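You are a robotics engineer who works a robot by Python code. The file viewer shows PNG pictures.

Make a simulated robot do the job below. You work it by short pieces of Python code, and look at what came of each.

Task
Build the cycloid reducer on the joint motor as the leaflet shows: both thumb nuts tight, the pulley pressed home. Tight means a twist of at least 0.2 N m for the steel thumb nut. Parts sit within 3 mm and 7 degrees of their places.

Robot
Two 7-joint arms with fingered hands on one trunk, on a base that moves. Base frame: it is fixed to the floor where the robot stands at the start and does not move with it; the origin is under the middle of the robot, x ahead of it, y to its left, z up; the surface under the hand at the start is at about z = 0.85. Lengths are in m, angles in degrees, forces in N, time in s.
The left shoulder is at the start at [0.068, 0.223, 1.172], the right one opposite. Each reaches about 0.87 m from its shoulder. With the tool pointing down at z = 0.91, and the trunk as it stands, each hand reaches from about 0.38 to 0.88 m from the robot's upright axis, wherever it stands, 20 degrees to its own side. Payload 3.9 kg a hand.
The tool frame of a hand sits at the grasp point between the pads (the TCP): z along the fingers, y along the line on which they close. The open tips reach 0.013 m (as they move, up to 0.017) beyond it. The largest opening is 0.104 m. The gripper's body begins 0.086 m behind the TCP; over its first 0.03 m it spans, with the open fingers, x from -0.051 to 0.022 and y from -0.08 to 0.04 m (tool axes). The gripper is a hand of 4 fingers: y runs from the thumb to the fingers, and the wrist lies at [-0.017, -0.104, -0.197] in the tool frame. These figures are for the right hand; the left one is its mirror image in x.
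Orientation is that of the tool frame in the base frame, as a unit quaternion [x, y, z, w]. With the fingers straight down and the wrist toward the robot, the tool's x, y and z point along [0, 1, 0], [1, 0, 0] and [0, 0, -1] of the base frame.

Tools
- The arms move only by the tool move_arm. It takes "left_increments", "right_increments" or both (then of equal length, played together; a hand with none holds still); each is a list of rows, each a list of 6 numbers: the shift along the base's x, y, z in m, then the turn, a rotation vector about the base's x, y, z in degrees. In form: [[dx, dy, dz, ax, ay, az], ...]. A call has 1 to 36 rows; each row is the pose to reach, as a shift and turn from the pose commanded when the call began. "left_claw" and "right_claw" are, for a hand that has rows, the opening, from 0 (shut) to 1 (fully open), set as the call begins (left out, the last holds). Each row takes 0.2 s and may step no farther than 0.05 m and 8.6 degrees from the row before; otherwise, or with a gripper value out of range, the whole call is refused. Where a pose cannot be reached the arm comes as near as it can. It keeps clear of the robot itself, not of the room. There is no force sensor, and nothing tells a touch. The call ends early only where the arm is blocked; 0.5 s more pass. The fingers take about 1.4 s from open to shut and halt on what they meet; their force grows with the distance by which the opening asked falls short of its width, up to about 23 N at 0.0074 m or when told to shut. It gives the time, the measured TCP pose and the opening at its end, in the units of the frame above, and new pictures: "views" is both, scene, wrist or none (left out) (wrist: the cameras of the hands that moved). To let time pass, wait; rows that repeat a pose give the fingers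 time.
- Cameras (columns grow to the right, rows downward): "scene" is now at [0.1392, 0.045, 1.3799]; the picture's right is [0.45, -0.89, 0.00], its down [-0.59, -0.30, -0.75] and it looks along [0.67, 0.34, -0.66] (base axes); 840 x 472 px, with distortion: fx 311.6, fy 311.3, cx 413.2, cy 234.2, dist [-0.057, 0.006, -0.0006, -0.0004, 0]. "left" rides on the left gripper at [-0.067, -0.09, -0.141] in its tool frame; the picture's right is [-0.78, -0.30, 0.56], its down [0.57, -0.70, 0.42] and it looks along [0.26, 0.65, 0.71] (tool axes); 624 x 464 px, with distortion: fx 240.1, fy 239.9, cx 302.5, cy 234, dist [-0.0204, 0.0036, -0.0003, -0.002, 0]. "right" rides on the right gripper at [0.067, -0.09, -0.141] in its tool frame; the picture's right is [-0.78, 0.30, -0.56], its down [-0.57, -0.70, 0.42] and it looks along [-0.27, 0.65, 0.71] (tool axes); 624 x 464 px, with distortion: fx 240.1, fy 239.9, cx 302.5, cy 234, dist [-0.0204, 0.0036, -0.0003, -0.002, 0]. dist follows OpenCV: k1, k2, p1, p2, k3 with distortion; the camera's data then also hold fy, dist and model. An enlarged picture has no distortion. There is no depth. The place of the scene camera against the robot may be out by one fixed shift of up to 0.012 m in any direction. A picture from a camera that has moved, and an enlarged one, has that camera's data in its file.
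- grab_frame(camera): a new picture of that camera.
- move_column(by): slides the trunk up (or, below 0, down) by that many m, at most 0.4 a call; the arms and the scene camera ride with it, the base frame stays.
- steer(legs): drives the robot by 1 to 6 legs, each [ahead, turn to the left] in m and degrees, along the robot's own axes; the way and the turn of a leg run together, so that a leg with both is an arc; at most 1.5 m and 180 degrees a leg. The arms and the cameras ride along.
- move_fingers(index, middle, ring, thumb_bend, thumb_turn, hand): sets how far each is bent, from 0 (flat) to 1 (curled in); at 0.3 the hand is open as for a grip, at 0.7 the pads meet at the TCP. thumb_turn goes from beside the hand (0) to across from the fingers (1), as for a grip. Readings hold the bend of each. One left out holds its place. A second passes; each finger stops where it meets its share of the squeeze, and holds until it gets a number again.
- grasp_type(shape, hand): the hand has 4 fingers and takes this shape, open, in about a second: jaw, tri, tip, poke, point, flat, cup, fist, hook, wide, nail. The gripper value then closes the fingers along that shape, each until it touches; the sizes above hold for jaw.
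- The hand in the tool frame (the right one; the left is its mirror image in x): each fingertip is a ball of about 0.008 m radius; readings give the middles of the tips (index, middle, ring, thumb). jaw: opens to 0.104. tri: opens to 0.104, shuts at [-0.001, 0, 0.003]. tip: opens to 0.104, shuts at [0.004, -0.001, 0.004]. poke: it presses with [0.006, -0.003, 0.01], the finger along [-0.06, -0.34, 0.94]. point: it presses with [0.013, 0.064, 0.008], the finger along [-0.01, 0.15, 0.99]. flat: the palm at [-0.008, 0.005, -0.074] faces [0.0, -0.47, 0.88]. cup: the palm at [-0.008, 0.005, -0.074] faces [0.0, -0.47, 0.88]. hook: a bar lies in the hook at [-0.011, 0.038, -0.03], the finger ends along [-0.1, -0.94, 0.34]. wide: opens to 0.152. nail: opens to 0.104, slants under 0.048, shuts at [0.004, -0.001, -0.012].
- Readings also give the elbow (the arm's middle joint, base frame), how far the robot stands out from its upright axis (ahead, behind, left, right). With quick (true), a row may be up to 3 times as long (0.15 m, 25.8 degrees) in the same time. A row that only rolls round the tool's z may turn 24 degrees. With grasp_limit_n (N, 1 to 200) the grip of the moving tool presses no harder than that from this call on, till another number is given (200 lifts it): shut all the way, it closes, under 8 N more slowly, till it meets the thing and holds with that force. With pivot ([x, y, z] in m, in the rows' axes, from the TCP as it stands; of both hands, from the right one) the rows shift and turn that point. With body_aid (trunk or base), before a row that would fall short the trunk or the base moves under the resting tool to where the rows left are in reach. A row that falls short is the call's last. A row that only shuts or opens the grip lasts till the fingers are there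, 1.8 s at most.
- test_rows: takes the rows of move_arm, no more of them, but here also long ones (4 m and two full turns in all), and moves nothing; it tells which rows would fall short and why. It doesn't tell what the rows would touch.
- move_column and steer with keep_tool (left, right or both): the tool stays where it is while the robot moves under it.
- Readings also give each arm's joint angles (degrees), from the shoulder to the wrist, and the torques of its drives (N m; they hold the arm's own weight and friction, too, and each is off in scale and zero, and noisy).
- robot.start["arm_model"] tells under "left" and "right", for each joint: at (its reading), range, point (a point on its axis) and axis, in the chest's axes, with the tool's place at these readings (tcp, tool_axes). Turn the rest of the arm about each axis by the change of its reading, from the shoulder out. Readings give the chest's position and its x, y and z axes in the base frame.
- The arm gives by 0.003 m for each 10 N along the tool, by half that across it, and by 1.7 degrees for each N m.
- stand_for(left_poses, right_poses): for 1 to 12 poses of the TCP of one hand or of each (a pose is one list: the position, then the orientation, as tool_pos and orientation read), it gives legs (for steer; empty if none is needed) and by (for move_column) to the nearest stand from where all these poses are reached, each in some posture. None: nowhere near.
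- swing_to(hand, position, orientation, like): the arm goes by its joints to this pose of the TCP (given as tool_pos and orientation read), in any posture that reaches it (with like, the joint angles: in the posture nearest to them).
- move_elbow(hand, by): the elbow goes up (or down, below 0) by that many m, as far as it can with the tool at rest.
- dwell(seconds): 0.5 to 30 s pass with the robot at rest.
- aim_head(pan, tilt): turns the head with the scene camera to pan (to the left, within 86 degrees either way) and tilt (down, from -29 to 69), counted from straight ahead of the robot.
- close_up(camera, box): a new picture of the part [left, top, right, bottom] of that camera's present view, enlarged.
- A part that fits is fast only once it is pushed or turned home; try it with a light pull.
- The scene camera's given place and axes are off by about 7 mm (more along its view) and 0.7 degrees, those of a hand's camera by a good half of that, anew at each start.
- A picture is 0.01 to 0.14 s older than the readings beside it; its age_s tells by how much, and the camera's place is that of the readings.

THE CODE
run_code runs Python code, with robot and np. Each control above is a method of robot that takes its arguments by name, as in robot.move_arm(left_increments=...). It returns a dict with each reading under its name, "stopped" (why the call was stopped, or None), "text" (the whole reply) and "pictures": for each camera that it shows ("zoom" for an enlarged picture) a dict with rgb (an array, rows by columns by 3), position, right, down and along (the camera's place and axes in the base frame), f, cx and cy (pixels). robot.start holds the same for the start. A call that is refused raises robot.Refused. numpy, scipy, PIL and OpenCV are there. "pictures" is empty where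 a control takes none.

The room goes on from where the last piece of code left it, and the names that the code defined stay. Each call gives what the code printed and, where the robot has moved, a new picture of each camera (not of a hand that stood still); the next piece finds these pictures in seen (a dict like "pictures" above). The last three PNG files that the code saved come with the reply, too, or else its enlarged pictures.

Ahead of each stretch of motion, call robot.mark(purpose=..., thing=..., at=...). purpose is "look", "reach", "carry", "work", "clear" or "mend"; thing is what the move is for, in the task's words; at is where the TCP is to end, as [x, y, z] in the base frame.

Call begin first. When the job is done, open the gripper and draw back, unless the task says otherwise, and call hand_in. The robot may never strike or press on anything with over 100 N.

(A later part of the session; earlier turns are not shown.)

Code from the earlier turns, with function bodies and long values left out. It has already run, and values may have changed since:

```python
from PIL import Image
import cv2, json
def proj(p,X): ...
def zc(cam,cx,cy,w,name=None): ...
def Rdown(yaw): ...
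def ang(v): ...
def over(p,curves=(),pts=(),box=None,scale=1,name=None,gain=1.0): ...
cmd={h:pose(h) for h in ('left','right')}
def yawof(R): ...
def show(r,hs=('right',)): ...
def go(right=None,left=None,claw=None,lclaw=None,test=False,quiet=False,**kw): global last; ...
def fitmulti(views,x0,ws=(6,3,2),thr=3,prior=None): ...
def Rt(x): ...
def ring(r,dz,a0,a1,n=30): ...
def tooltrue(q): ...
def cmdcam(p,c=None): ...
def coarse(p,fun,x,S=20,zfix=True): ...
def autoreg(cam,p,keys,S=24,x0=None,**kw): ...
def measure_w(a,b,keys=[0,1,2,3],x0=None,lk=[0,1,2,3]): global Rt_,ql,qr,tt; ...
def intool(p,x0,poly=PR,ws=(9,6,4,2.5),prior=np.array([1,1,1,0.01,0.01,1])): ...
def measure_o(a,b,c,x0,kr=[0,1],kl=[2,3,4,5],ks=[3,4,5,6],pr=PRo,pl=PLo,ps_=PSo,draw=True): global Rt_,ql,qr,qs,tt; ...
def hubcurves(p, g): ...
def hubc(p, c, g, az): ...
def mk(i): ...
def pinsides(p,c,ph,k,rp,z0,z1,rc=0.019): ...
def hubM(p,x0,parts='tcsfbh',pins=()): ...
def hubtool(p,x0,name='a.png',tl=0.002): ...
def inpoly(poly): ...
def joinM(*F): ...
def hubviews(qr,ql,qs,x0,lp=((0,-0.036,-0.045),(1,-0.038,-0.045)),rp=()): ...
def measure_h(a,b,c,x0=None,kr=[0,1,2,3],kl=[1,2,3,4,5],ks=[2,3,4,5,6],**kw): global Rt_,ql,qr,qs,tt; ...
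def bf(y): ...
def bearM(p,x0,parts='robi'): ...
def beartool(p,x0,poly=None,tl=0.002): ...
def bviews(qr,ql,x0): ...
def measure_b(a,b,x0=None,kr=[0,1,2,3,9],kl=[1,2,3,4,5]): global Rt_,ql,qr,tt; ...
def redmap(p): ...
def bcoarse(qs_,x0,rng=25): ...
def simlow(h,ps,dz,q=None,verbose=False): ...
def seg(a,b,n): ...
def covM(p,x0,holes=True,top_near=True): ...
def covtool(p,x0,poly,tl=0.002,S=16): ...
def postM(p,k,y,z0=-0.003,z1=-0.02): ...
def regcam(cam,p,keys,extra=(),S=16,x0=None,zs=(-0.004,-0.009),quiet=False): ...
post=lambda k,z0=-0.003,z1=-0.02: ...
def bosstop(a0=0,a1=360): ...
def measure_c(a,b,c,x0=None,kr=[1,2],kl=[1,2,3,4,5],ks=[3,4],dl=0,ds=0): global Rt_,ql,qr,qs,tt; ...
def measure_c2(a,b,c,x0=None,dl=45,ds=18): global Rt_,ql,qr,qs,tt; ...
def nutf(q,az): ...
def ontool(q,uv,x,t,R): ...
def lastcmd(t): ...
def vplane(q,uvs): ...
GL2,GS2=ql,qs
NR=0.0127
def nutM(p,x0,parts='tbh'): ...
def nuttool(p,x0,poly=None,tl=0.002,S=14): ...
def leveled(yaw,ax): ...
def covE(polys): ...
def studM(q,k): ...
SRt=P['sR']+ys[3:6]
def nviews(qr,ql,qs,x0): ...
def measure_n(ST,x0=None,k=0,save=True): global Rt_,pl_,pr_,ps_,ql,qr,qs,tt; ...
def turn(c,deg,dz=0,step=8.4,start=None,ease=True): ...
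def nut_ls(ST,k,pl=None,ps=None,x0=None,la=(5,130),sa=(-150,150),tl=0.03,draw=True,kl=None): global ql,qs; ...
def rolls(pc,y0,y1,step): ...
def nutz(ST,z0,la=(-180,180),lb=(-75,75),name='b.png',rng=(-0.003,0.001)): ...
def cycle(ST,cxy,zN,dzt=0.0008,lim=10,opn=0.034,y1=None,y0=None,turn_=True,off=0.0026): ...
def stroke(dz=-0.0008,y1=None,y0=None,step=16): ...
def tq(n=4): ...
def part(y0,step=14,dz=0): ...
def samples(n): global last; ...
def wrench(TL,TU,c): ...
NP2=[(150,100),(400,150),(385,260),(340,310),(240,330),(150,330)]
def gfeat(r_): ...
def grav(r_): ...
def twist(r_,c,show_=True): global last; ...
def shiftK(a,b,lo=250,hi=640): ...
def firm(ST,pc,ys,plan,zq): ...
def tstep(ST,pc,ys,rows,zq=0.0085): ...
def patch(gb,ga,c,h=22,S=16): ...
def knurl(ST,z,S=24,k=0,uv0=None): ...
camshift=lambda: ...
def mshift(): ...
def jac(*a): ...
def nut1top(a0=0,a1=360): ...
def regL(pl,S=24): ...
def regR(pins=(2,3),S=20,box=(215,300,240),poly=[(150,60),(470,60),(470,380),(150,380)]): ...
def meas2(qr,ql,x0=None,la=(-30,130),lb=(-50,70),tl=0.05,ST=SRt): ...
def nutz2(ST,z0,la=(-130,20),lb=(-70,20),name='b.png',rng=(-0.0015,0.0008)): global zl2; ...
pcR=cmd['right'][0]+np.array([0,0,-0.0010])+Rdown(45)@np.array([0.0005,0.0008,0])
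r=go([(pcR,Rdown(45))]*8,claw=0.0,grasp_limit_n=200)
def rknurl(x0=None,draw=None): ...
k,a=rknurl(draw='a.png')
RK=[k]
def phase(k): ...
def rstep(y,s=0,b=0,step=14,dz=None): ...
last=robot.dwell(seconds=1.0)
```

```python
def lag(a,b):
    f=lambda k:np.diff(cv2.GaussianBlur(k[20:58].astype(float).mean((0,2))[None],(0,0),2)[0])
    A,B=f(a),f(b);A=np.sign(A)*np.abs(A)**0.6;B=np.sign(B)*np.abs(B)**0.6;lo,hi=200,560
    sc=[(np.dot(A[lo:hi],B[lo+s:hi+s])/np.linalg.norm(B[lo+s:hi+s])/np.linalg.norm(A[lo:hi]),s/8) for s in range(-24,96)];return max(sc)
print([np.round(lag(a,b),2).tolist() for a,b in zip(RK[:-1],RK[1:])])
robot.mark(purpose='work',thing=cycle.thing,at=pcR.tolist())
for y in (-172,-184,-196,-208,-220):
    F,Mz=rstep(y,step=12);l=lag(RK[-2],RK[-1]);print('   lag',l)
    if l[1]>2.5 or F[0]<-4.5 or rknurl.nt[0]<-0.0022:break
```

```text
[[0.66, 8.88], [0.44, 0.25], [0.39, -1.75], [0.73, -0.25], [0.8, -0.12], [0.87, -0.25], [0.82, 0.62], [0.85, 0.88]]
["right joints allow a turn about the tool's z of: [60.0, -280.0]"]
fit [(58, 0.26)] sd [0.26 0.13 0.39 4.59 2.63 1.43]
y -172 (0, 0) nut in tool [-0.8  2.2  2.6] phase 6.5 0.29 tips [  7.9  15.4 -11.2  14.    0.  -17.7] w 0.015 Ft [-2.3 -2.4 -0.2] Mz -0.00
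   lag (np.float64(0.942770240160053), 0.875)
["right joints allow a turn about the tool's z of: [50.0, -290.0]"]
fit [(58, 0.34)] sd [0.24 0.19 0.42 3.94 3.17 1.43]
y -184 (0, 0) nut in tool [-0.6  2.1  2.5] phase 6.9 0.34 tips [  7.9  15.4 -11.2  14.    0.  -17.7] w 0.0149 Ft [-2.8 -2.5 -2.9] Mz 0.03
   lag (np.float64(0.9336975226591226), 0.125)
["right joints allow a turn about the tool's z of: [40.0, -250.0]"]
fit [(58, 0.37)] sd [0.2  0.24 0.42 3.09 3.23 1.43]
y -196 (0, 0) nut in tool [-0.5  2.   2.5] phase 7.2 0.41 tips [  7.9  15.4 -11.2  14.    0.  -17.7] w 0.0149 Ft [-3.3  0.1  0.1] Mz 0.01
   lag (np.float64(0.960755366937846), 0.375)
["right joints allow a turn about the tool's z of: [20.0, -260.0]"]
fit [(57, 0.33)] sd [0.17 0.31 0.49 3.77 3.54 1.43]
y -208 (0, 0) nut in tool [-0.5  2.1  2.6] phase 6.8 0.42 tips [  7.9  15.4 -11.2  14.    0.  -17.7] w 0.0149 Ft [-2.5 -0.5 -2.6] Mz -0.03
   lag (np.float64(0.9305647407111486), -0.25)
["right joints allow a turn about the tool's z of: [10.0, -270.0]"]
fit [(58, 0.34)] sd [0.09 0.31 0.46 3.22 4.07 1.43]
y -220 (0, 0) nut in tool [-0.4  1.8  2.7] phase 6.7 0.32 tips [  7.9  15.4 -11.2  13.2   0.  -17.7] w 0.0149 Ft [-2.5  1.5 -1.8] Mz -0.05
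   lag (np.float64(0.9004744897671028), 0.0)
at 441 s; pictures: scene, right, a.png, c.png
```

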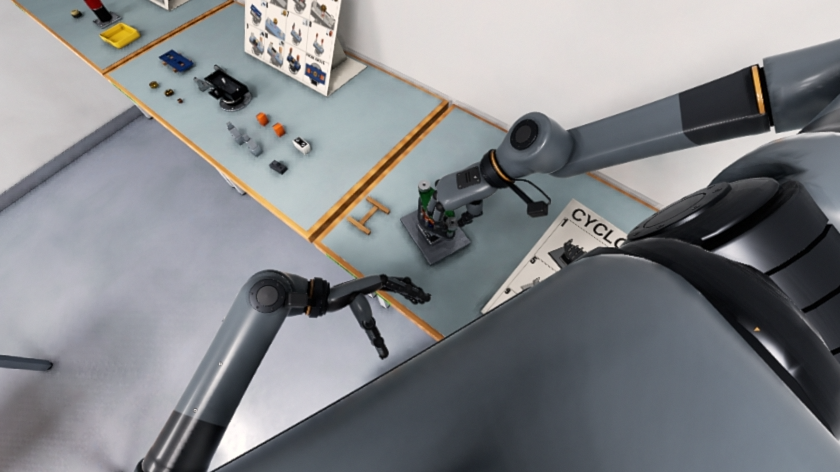

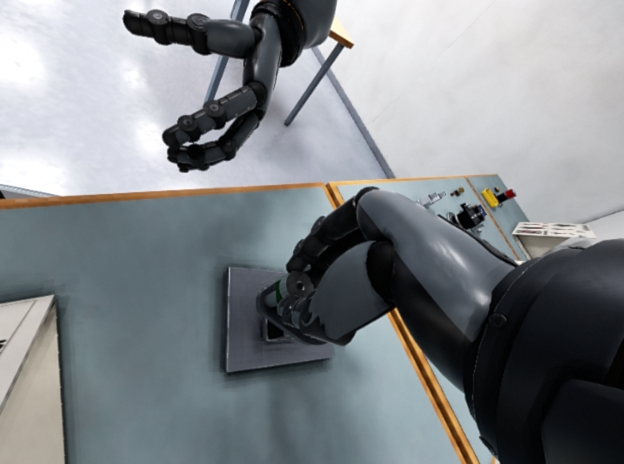

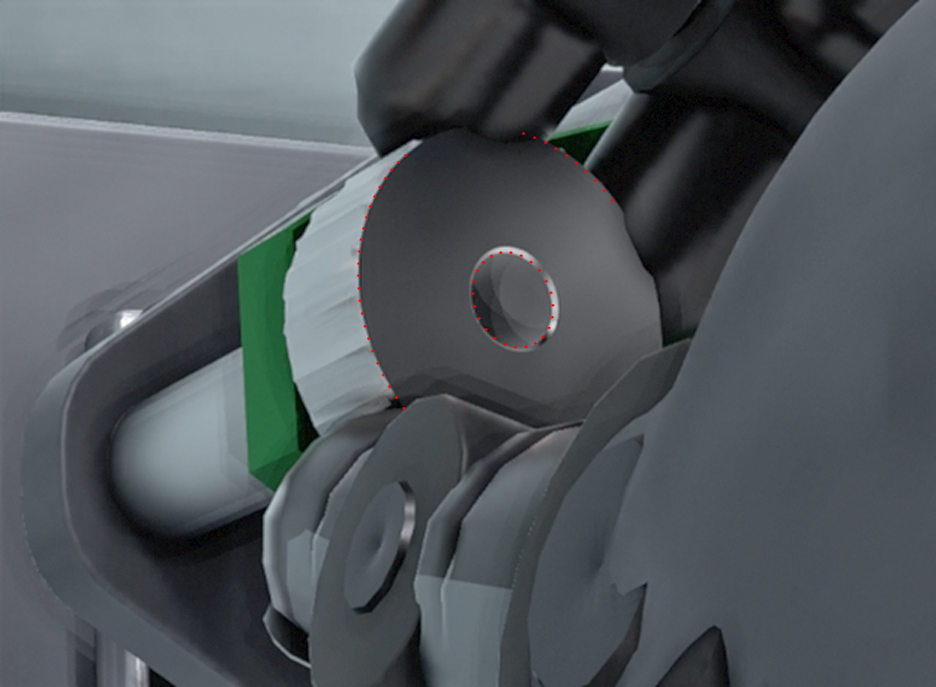

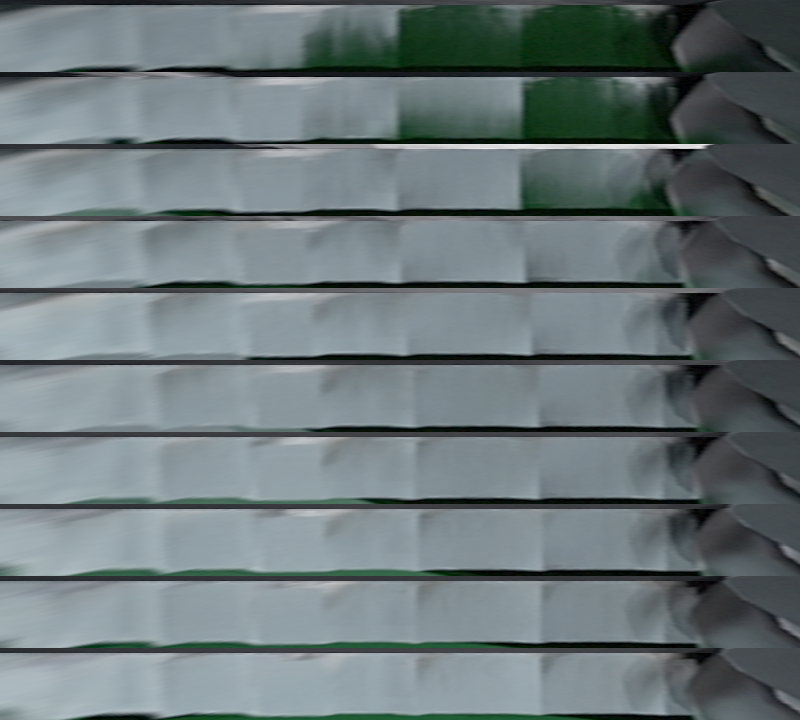

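```python
cR2=pcR[:2].copy()
zN=cycle(SRt,cR2,0.0080,turn_=False,off=0.0025,dzt=0.0003,lim=200)
xn=nuttool(zc('right',300,280,170),np.r_[cmd['right'][0]+cmd['right'][1]@np.array([0,0,0.0008]),0,0,0],NP2)
print(cmd['right'][0],pcR)
```

```text
["right joints allow a turn about the tool's z of: [280.0, -60.0]"]
fit [(49, 1.52)] sd [0.03 0.05 0.05 1.45 1.47 1.43]
nut top over stud 6.68  dy 0.32
fit [(30, 1.04)] sd [0.83 0.21 1.1  2.85 2.84 1.43]
in tool [ 4.26 -0.88 -4.38] tilt [0. 0.]
[0.4301 0.4497 0.9785] [0.4301 0.4497 0.9799]
at 446 s; pictures: scene, right, b.png, a.png
```

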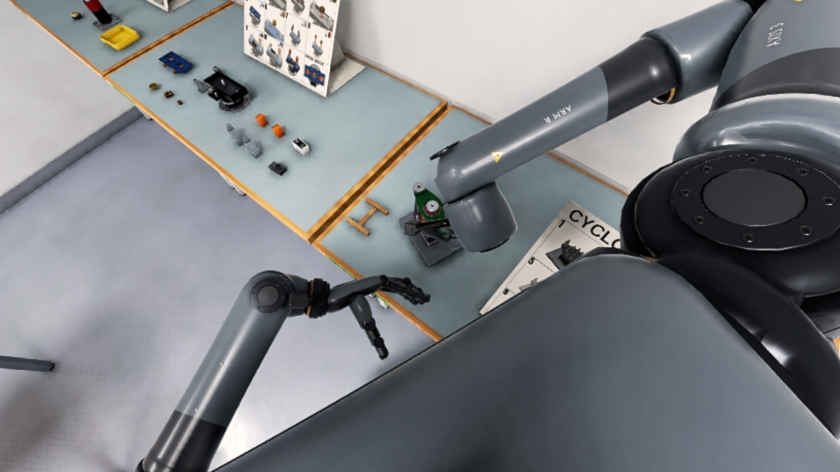

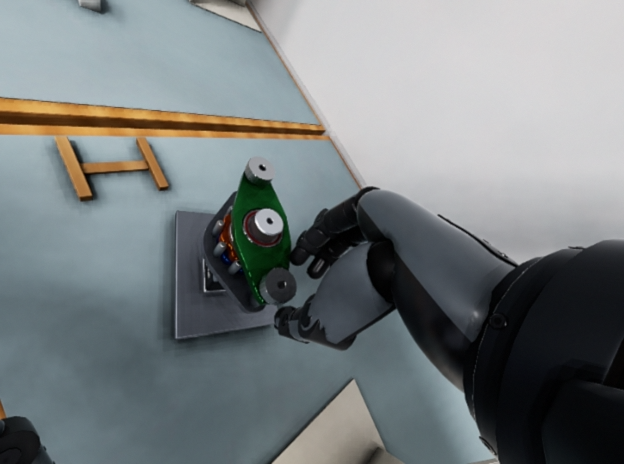

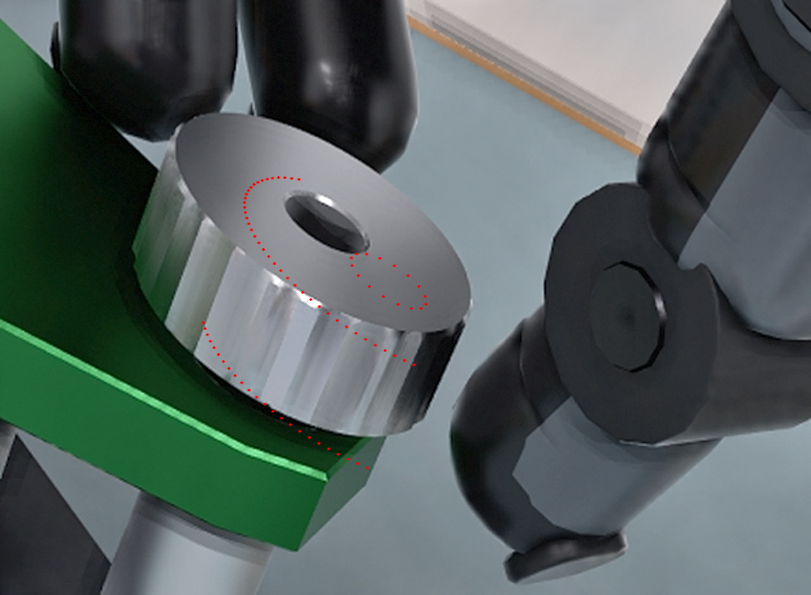

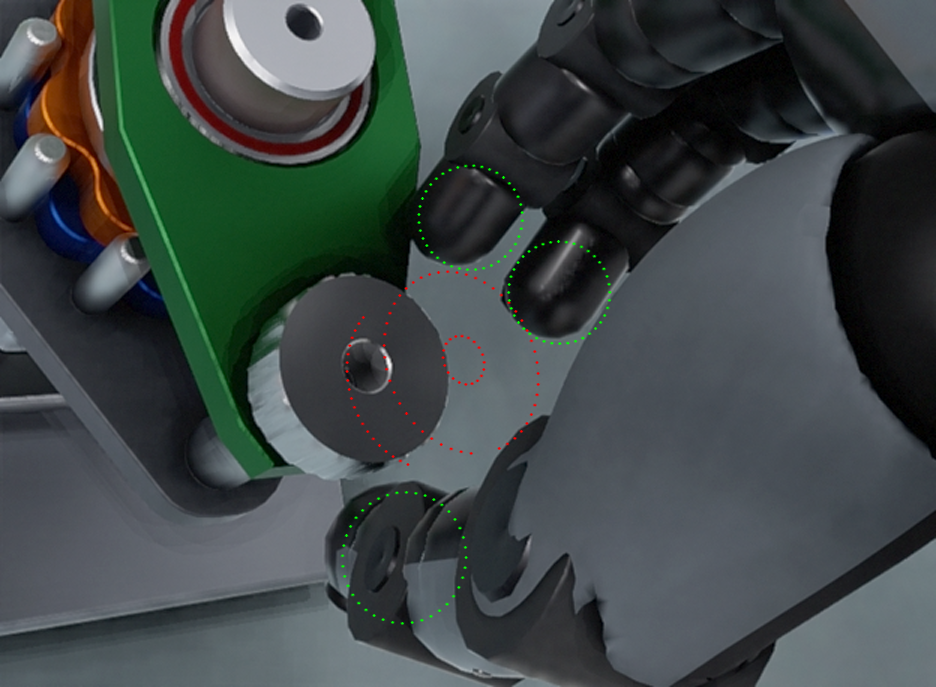

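```python
show(last);w=twist(last,cmd['right'][0]);print(last['stopped'])
a=zc('left',190,110,260);over(a,name='a.png',gain=1.3,scale=1.5)
b=zc('scene',432,222,130);over(b,name='b.png',gain=1.3,scale=1.2)
c=zc('right',255,250,220);over(c,name='c.png',gain=1.5,scale=1.5)
```

```text
right t=445.9 [0.4373 0.4469 0.9783] yaw 44.0 err mm [ 7.2 -2.8 -0.2] deg [-0.2 -1.  -1.1] w 0.0339 elbow [0.6208, 0.262, 1.3783] H 1.3496
  q [63.9, 86.4, -98.0, 142.3, -153.0, 79.2, -58.7] tq [10.05, -2.29, 9.05, 5.78, -0.76, -4.37, 0.3]
  tips [[0.0081, 0.0257, 0.0032], [-0.0112, 0.0247, 0.0043], [-0.0297, -0.007, -0.0535], [-0.0007, -0.0262, 0.0024]] [0.56, 0.57, 0.95, 0.57, 1.0]
F [-17.8  10.8  -5.7] M [0.   0.01 0.44] sd 0.06 res [ 0.1 -1.5  0.2 -0.2  0.1  0.5 -0. ]
None
at 446 s; pictures: a.png, b.png, c.png
```

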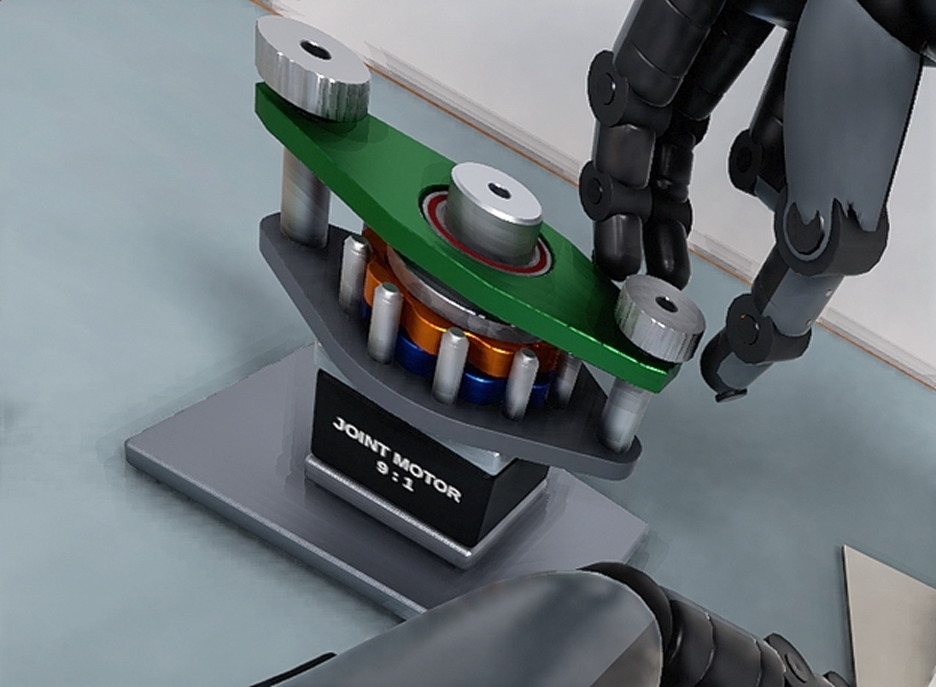

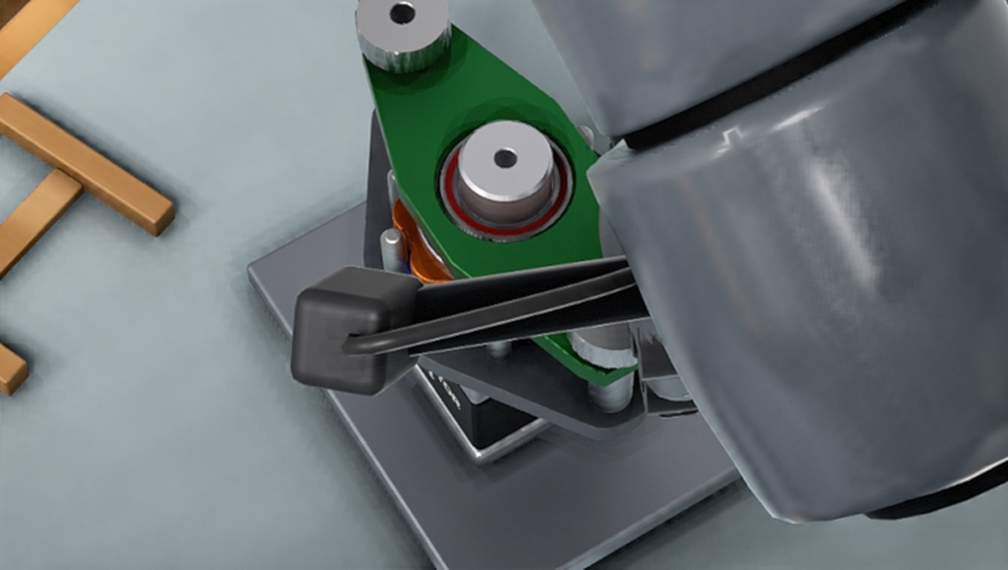

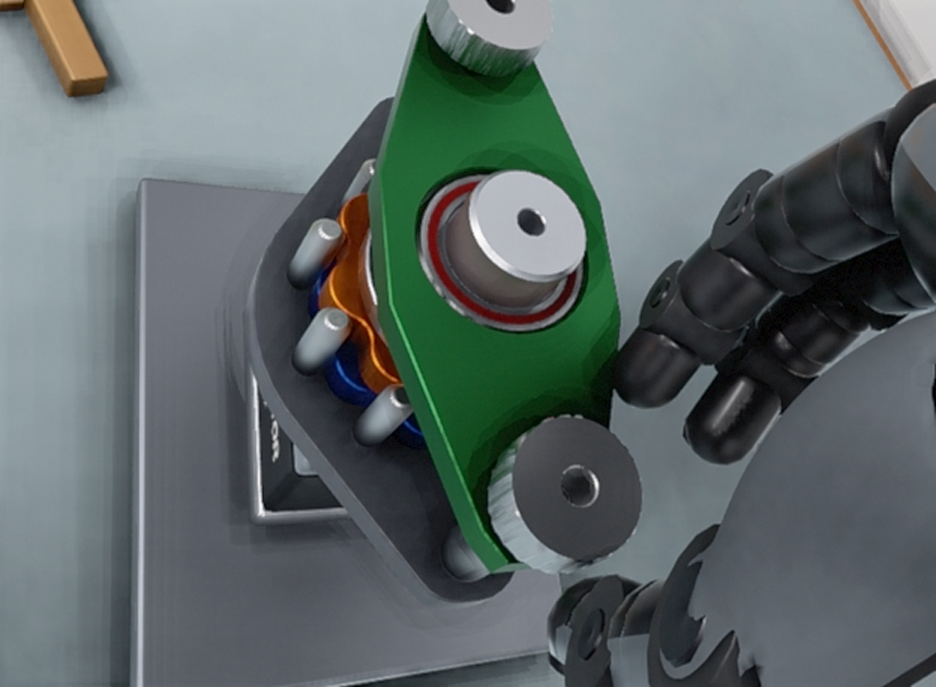

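```python
p,R=cmd['right']
robot.mark(purpose='mend',thing='joint motor stand',at=(p+[0,0,0.002]).tolist())
ps=[(p,Rdown(y)) for y in (40,33,26,19,13,7,2,-3)]+[(p+[0,0,0.002],Rdown(-8))]
r=go(ps);cycle.y=-8;w=twist(r,p)
a=zc('left',190,110,260);over(a,name='a.png',gain=1.3,scale=1.5)
b=zc('scene',433,202,120);over(b,name='b.png',gain=1.3,scale=1.2)
c=zc('right',255,290,220);over(c,name='c.png',gain=1.5,scale=1.5);print(mshift())
```

```text
["right joints allow a turn about the tool's z of: [220.0, -60.0]"]
right t=448.2 [0.4294 0.4518 0.9781] yaw -8.0 err mm [-0.7  2.1 -2.4] deg [-0.1 -0.1 -0. ] w 0.0335 elbow [0.6045, 0.3233, 1.331] H 1.3459
  q [61.2, 70.5, -87.7, 125.9, -124.2, 101.6, -20.3] tq [9.64, 6.51, 6.17, 1.08, 0.52, 0.65, 0.15]
  tips [[0.0087, 0.0254, 0.0046], [-0.0112, 0.0247, 0.0043], [-0.0297, -0.007, -0.0535], [-0.0007, -0.0262, 0.0024]] [0.57, 0.57, 0.95, 0.57, 1.0]
F [-0.2  0.4 -0.3] M [-0.    0.01 -0.04] sd 0.06 res [-0.6 -2.   0.2 -0.2 -0.3  0.6  0.1]
{'plate': [7.4, -17.9], 'pin2': [4.2, 12.0], 'studR': [47.0, -25.6]}
at 448 s; pictures: scene, right, a.png, b.png, c.png
```

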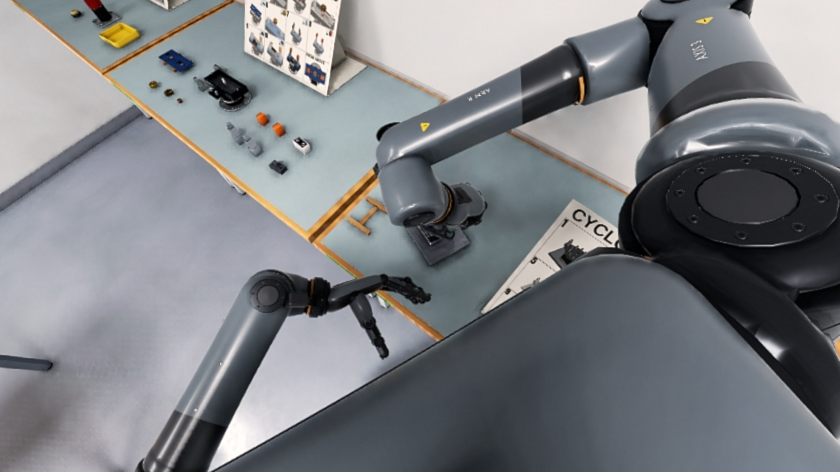

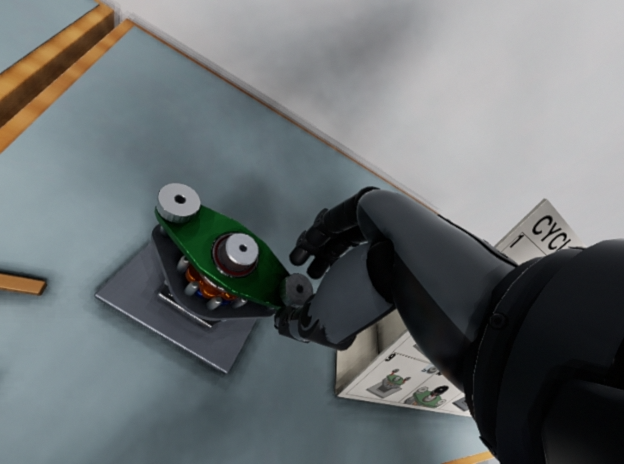

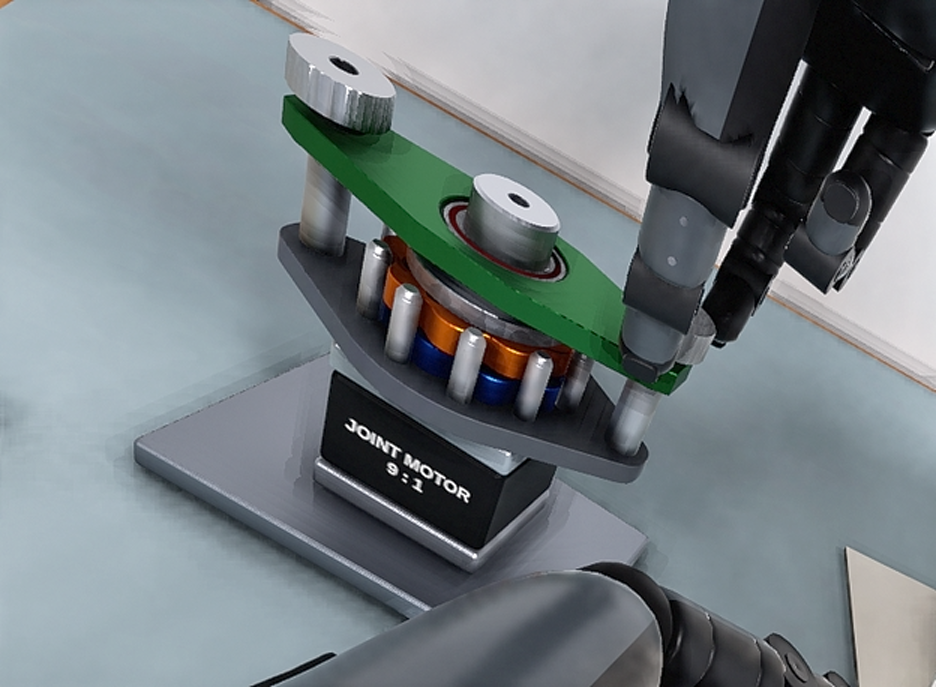

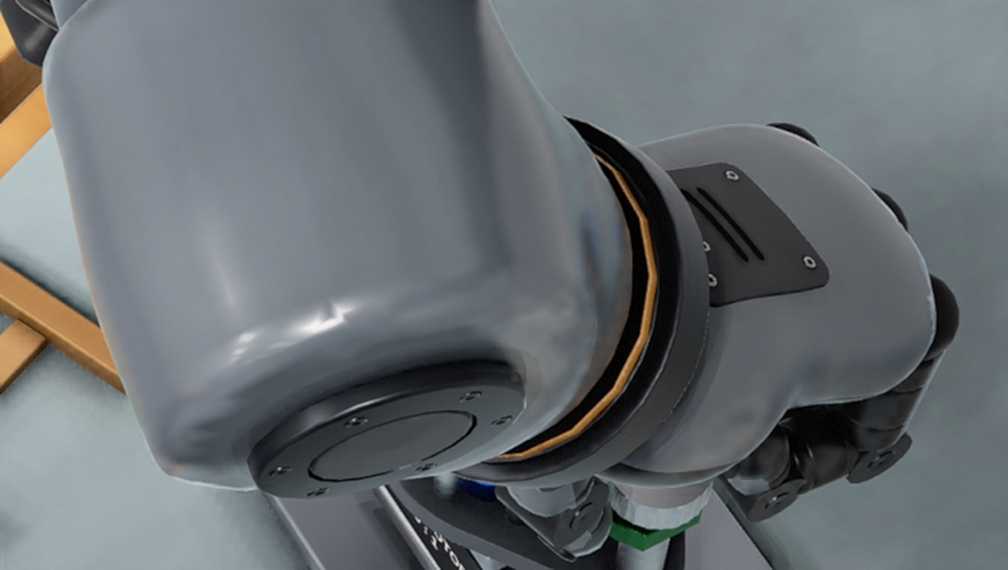

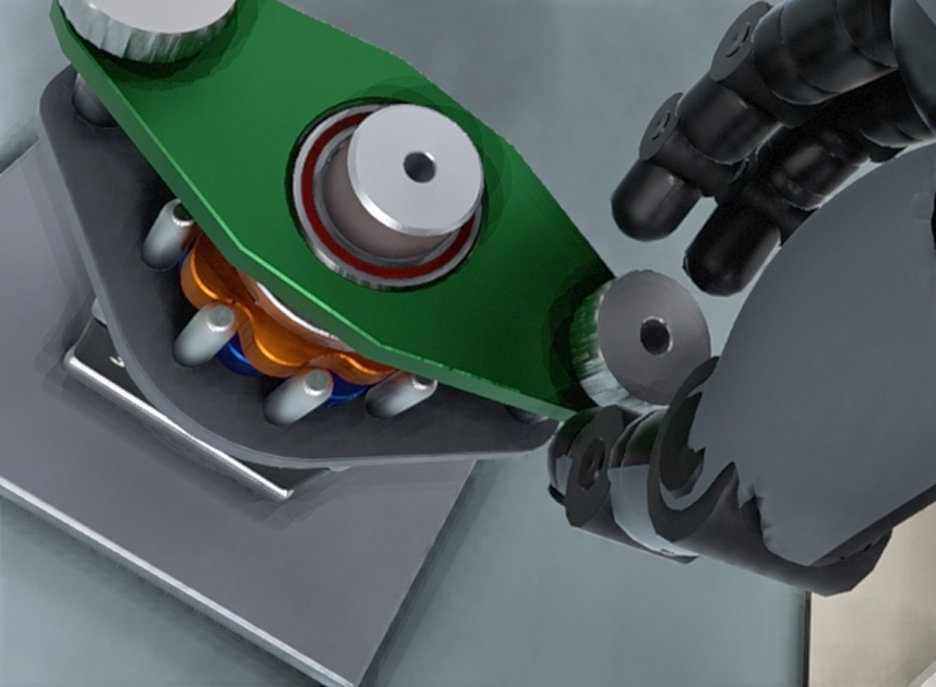

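```python
xn=nuttool(zc('right',300,280,170),np.r_[cmd['right'][0]+cmd['right'][1]@np.array([0,0,0.002]),0,0,0],NP2,S=25)
ql=regL(zc('left',200,72,160),S=30);over(ql,[(ql['regX'],2)],name='b.png',gain=1.4,scale=1.5)
print('motor shift seen from left camera (mm)',((ql['position']-GL2['position'])*1000).round(1))
qr=regR(pins=(1,2,3),box=(235,270,240),poly=[(130,10),(440,10),(440,330),(130,330)],S=30);over(qr,[(qr['regX'],2)],name='c.png',gain=1.5,scale=1.5)
tt,Rt_=tooltrue(qr);print('tool true - cmd',((tt-cmd['right'][0])*1000).round(1),yawof(Rt_))
```

```text
fit [(85, 0.46)] sd [0.27 0.28 0.53 2.79 2.79 1.43]
in tool [-0.83 -0.49  2.43] tilt [-0. -0.]
left shift [0. 0.] dx [-2.1 -1.6  1.1 -6.6  0.5  8.3] n 199 med 0.25
motor shift seen from left camera (mm) [1.1 1.5 0.3]
right shift [-3.  3.] dx [-0.3  0.7  0.3  6.3  5.1  3.5] n 309 med 0.45
tool true - cmd [ 0.1  0.3 -3.9] -8.05226474240303
at 448 s; pictures: a.png, b.png, c.png
```

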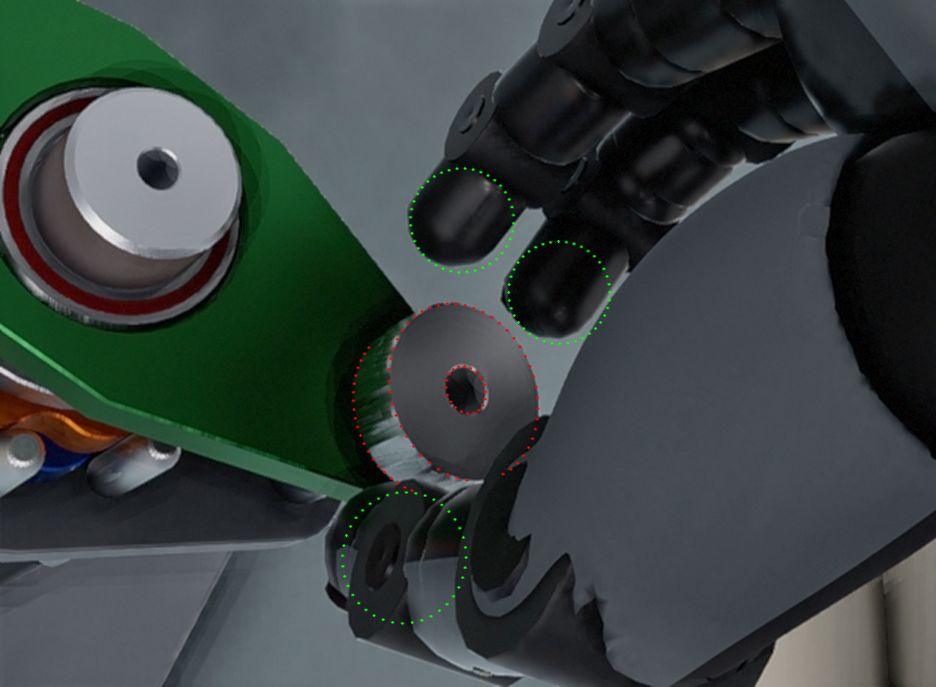

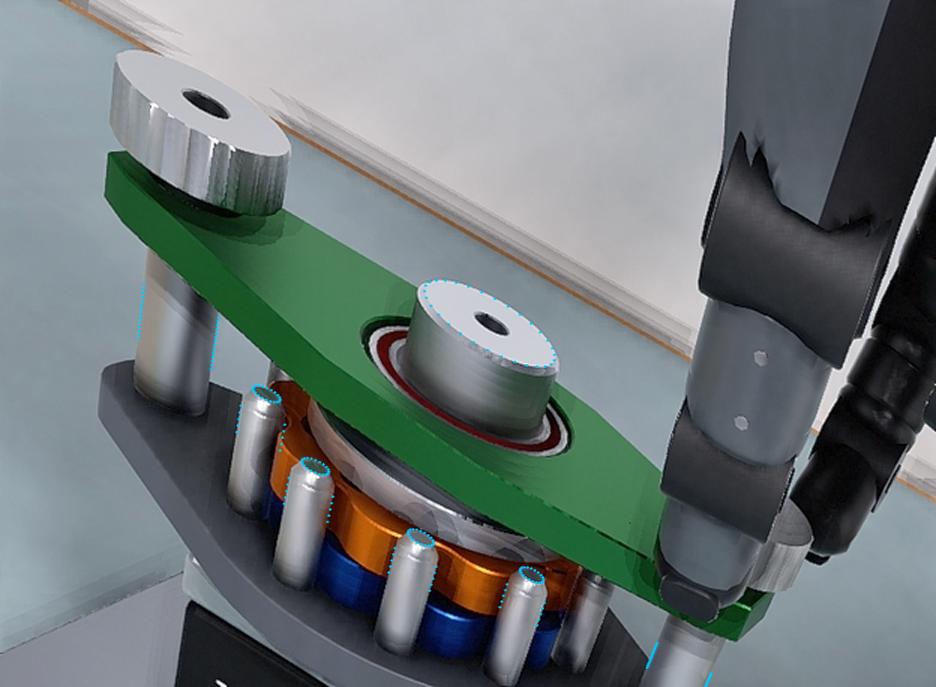

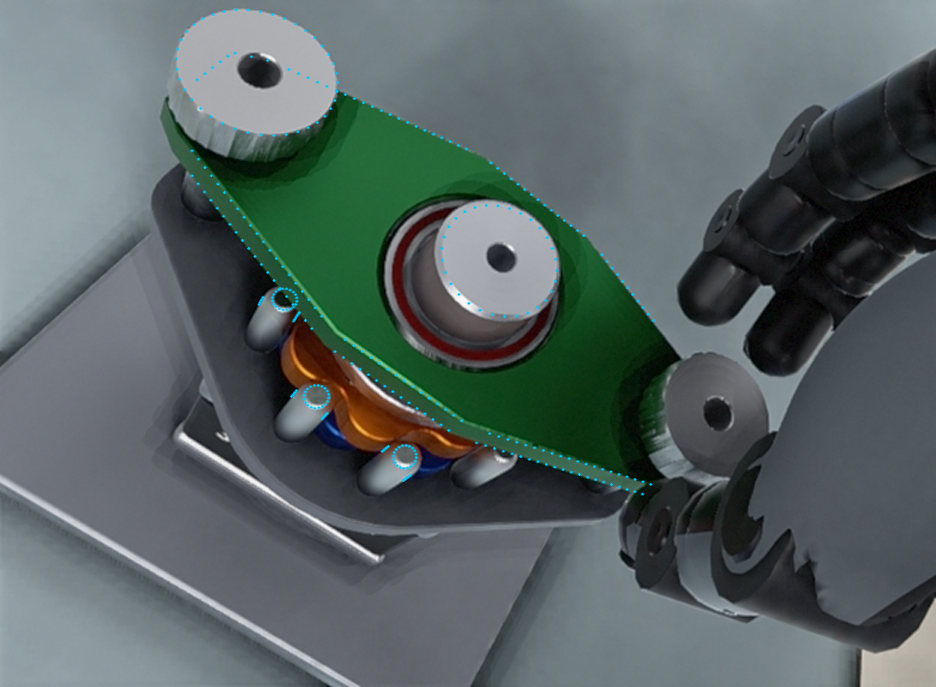

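```python
p,R=cmd['right'];pcR=p+R@np.array([-0.0003,-0.0012,0.0014])
robot.mark(purpose='work',thing=cycle.thing,at=pcR.tolist())
r=go([(pcR,R)]*10,claw=0.0,grasp_limit_n=200)
rknurl.nt=np.array([-0.0005,0.0012,0.0015]);k,a=rknurl(draw='a.png');RK=[k];print(rknurl.nt*1000);rstep.s=rstep.b=0
LAGS=[]
for y in range(-22,-150,-14):
    F,Mz=rstep(y,step=14);l=lag(RK[-2],RK[-1]);LAGS.append((y,l[1]));print('   lag',np.round(l,2))
    if (l[1]>2.2 and len(RK)>2) or F[0]<-4.5 or rknurl.nt[0]<-0.0022:break
```

```text
["right joints allow a turn about the tool's z of: [220.0, -60.0]"]
right t=450.6 [0.4273 0.4512 0.9763] yaw -8.0 err mm [-1.5  1.6 -2.8] deg [-0.1 -0.1 -0. ] w 0.0175 elbow [0.6021, 0.3279, 1.3294] H 1.3459
  q [61.2, 69.9, -87.7, 125.6, -124.2, 101.8, -20.0] tq [10.17, 5.2, 6.16, 1.15, 0.38, 0.69, 0.12]
  tips [[0.008, 0.0156, 0.003], [-0.0108, 0.0152, 0.0043], [-0.0298, -0.0056, -0.0631], [0.0002, -0.0176, 0.0035]] [0.64, 0.65, 1.0, 0.62, 1.0]
fit [(58, 0.36)] sd [0.25 0.22 0.44 3.51 3.2  1.43]
[-1.2062  1.7162  1.5584]
["right joints allow a turn about the tool's z of: [210.0, -130.0]"]
fit [(58, 0.4)] sd [0.21 0.32 0.5  2.88 9.42 1.43]
y -22 (0, 0) nut in tool [-1.4  1.9  1.8] phase 10.1 0.22 tips [  8.1  15.9 -10.8  15.2  -1.3 -17.9] w 0.0175 Ft [-1.2 -1.  -0.3] Mz 0.01
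   lag [0.8  3.38]
["right joints allow a turn about the tool's z of: [200.0, -90.0]"]
fit [(58, 0.36)] sd [0.1  0.28 0.38 2.75 9.4  1.43]
y -36 (0, 0) nut in tool [-1.5  2.   1.8] phase 14.0 0.09 tips [  8.1  15.9 -10.8  15.2  -1.3 -17.9] w 0.0177 Ft [-1.8 -0.5  1.3] Mz 0.03
   lag [0.86 1.  ]
["right joints allow a turn about the tool's z of: [180.0, -150.0]"]
fit [(58, 0.29)] sd [0.05 0.37 0.49 2.79 9.41 1.43]
y -50 (0, 0) nut in tool [-1.4  2.   2.2] phase 2.3 0.29 tips [  7.8  15.6 -10.8  15.2  -1.3 -17.9] w 0.0162 Ft [-1.7 -0.5  0.1] Mz 0.02
   lag [0.81 1.88]
["right joints allow a turn about the tool's z of: [170.0, -170.0]"]
fit [(58, 0.26)] sd [0.05 0.29 0.38 2.74 9.9  1.43]
y -64 (0, 0) nut in tool [-1.1  2.1  2.1] phase 0.5 0.18 tips [  7.6  16.2 -10.4  14.2  -0.8 -18. ] w 0.0172 Ft [-2.9 -0.3  1.1] Mz -0.07
   lag [0.84 0.25]
["right joints allow a turn about the tool's z of: [150.0, -130.0]"]
fit [(57, 0.32)] sd [0.15 0.35 0.51 3.03 7.2  1.43]
y -78 (0, 0) nut in tool [-1.5  2.1  2.4] phase 1.2 0.19 tips [  8.4  15.  -10.7  15.1  -0.8 -18.5] w 0.016 Ft [-1.9 -1.2 -3. ] Mz -0.12
   lag [0.89 2.25]
at 454 s; pictures: scene, right, a.png, c.png
```

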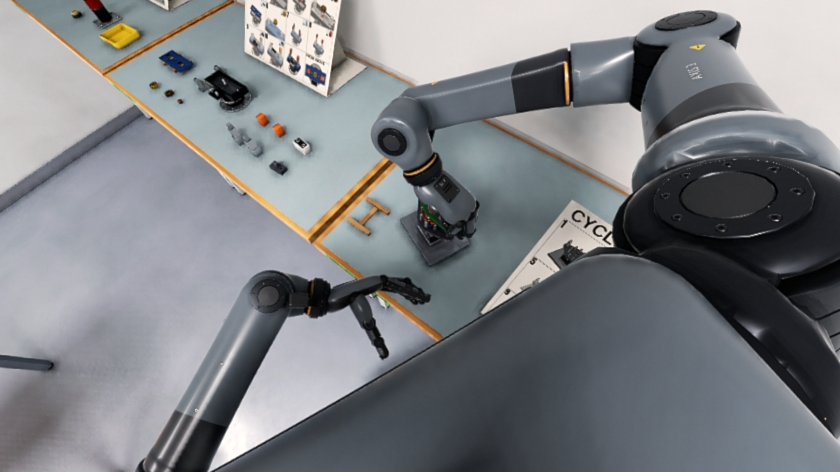

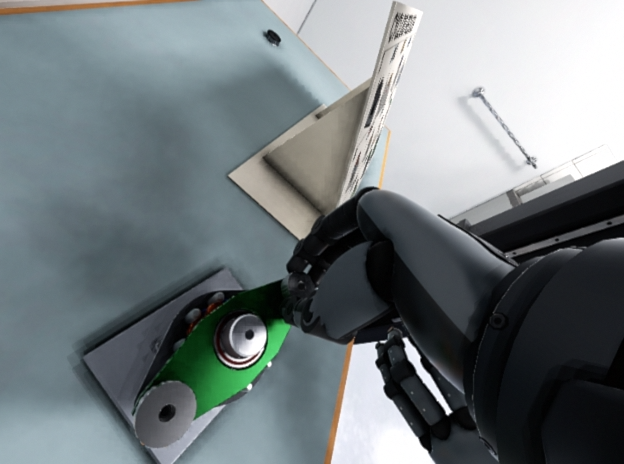

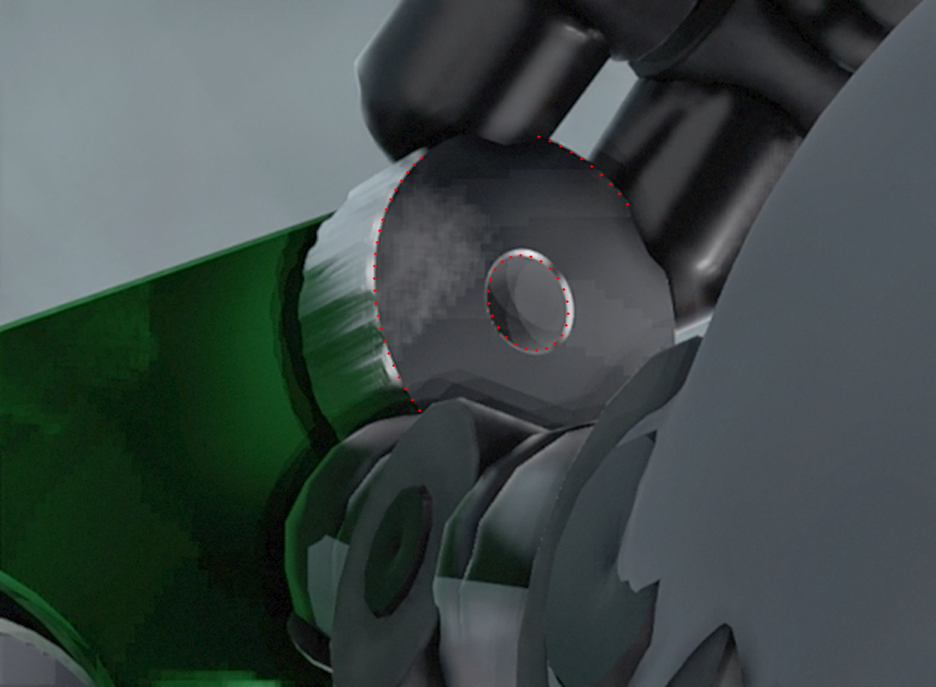

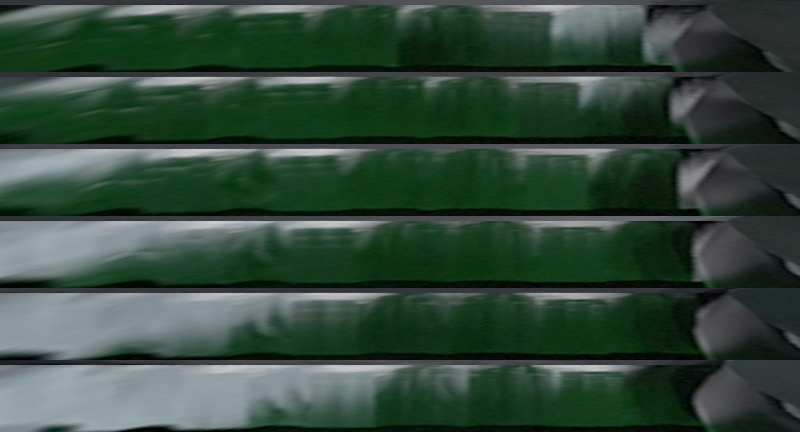

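```python
robot.mark(purpose='work',thing=cycle.thing,at=pcR.tolist())
for y in range(-88,-200,-10):
    F,Mz=rstep(y,step=14);l=lag(RK[-2],RK[-1]);LAGS.append((y,l[1]));print('   lag',np.round(l,2))
    if l[1]>3.5 or F[0]<-5.5 or rknurl.nt[0]<-0.0028:break
```

```text
["right joints allow a turn about the tool's z of: [140.0, -140.0]"]
fit [(58, 0.4)] sd [0.19 0.3  0.47 2.86 5.83 1.43]
y -88 (0, 0) nut in tool [-1.4  2.2  2.4] phase 1.9 0.07 tips [  8.4  15.  -11.6  13.8  -0.8 -18.5] w 0.0158 Ft [-2.6  0.7  0. ] Mz -0.17
   lag [0.87 0.62]
["right joints allow a turn about the tool's z of: [130.0, -150.0]"]
fit [(58, 0.36)] sd [0.31 0.35 0.62 8.   2.82 1.43]
y -98 (0, 0) nut in tool [-0.1  0.  -1. ] phase 1.5 0.05 tips [  8.4  15.  -10.7  14.7  -0.8 -18.5] w 0.0157 Ft [-2.2 -0.5 -0.7] Mz -0.14
   lag [ 0.89 -0.75]
["right joints allow a turn about the tool's z of: [120.0, -160.0]"]
fit [(57, 0.58)] sd [0.25 0.19 0.39 3.39 2.87 1.43]
y -108 (0, 0) nut in tool [ 0.  -0.1 -0.9] phase 9.2 0.06 tips [  8.4  15.  -11.3  13.9  -0.8 -18.5] w 0.0158 Ft [ 0.5  0.1 -1.7] Mz -0.16
   lag [ 0.97 -0.38]
["right joints allow a turn about the tool's z of: [110.0, -170.0]"]
fit [(57, 0.4)] sd [0.32 0.17 0.46 3.62 3.06 1.43]
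y -118 (0, 0) nut in tool [-0.2  0.4 -0.4] phase 5.2 0.08 tips [  8.4  15.  -11.3  14.   -0.8 -18.5] w 0.0157 Ft [ 0.5 -0.1 -2.5] Mz -0.20
   lag [0.98 0.75]
["right joints allow a turn about the tool's z of: [100.0, -180.0]"]
fit [(57, 0.31)] sd [0.36 0.11 0.47 3.74 7.58 1.43]
y -128 (0, 0) nut in tool [-0.3  0.3 -0.3] phase 5.8 0.31 tips [  8.4  15.  -11.3  14.   -0.8 -18.5] w 0.0156 Ft [-0.4 -1.2 -2.9] Mz -0.17
   lag [0.96 2.  ]
["right joints allow a turn about the tool's z of: [90.0, -190.0]"]
fit [(58, 0.4)] sd [0.39 0.06 0.52 3.21 2.8  1.43]
y -138 (0, 0) nut in tool [-1.3  2.1  2.4] phase 7.7 0.41 tips [  8.4  15.  -10.9  15.1  -1.3 -18.5] w 0.0156 Ft [-3.  -0.4 -2.3] Mz -0.12
   lag [0.92 2.25]
["right joints allow a turn about the tool's z of: [80.0, -200.0]"]
fit [(58, 0.54)] sd [0.44 0.04 0.61 4.35 2.9  1.43]
y -148 (0, 0) nut in tool [-0.9  1.7  2.2] phase 8.4 0.37 tips [  8.4  15.  -11.2  14.2  -0.7 -18.2] w 0.0156 Ft [-2.  -0.3 -2.8] Mz -0.24
   lag [0.94 0.75]
["right joints allow a turn about the tool's z of: [70.0, -210.0]"]
fit [(58, 0.56)] sd [0.43 0.09 0.6  6.25 3.5  1.43]
y -158 (0, 0) nut in tool [-0.9  1.3  2. ] phase 11.2 0.16 tips [  8.4  15.  -11.2  14.2  -2.3 -18.1] w 0.0155 Ft [-0.1  2.1 -2.9] Mz -0.24
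   lag [0.94 3.  ]
["right joints allow a turn about the tool's z of: [60.0, -220.0]"]
fit [(58, 0.27)] sd [0.38 0.15 0.55 3.47 2.9  1.43]
y -168 (0, 0) nut in tool [2.  2.2 3.8] phase 6.4 0.28 tips [  7.7  16.  -10.9  10.4  -0.7 -18. ] w 0.015 Ft [ 3.7 -1.1 -3.9] Mz -0.16
   lag [ 0.91 10.25]
at 460 s; pictures: scene, right, a.png, c.png
```

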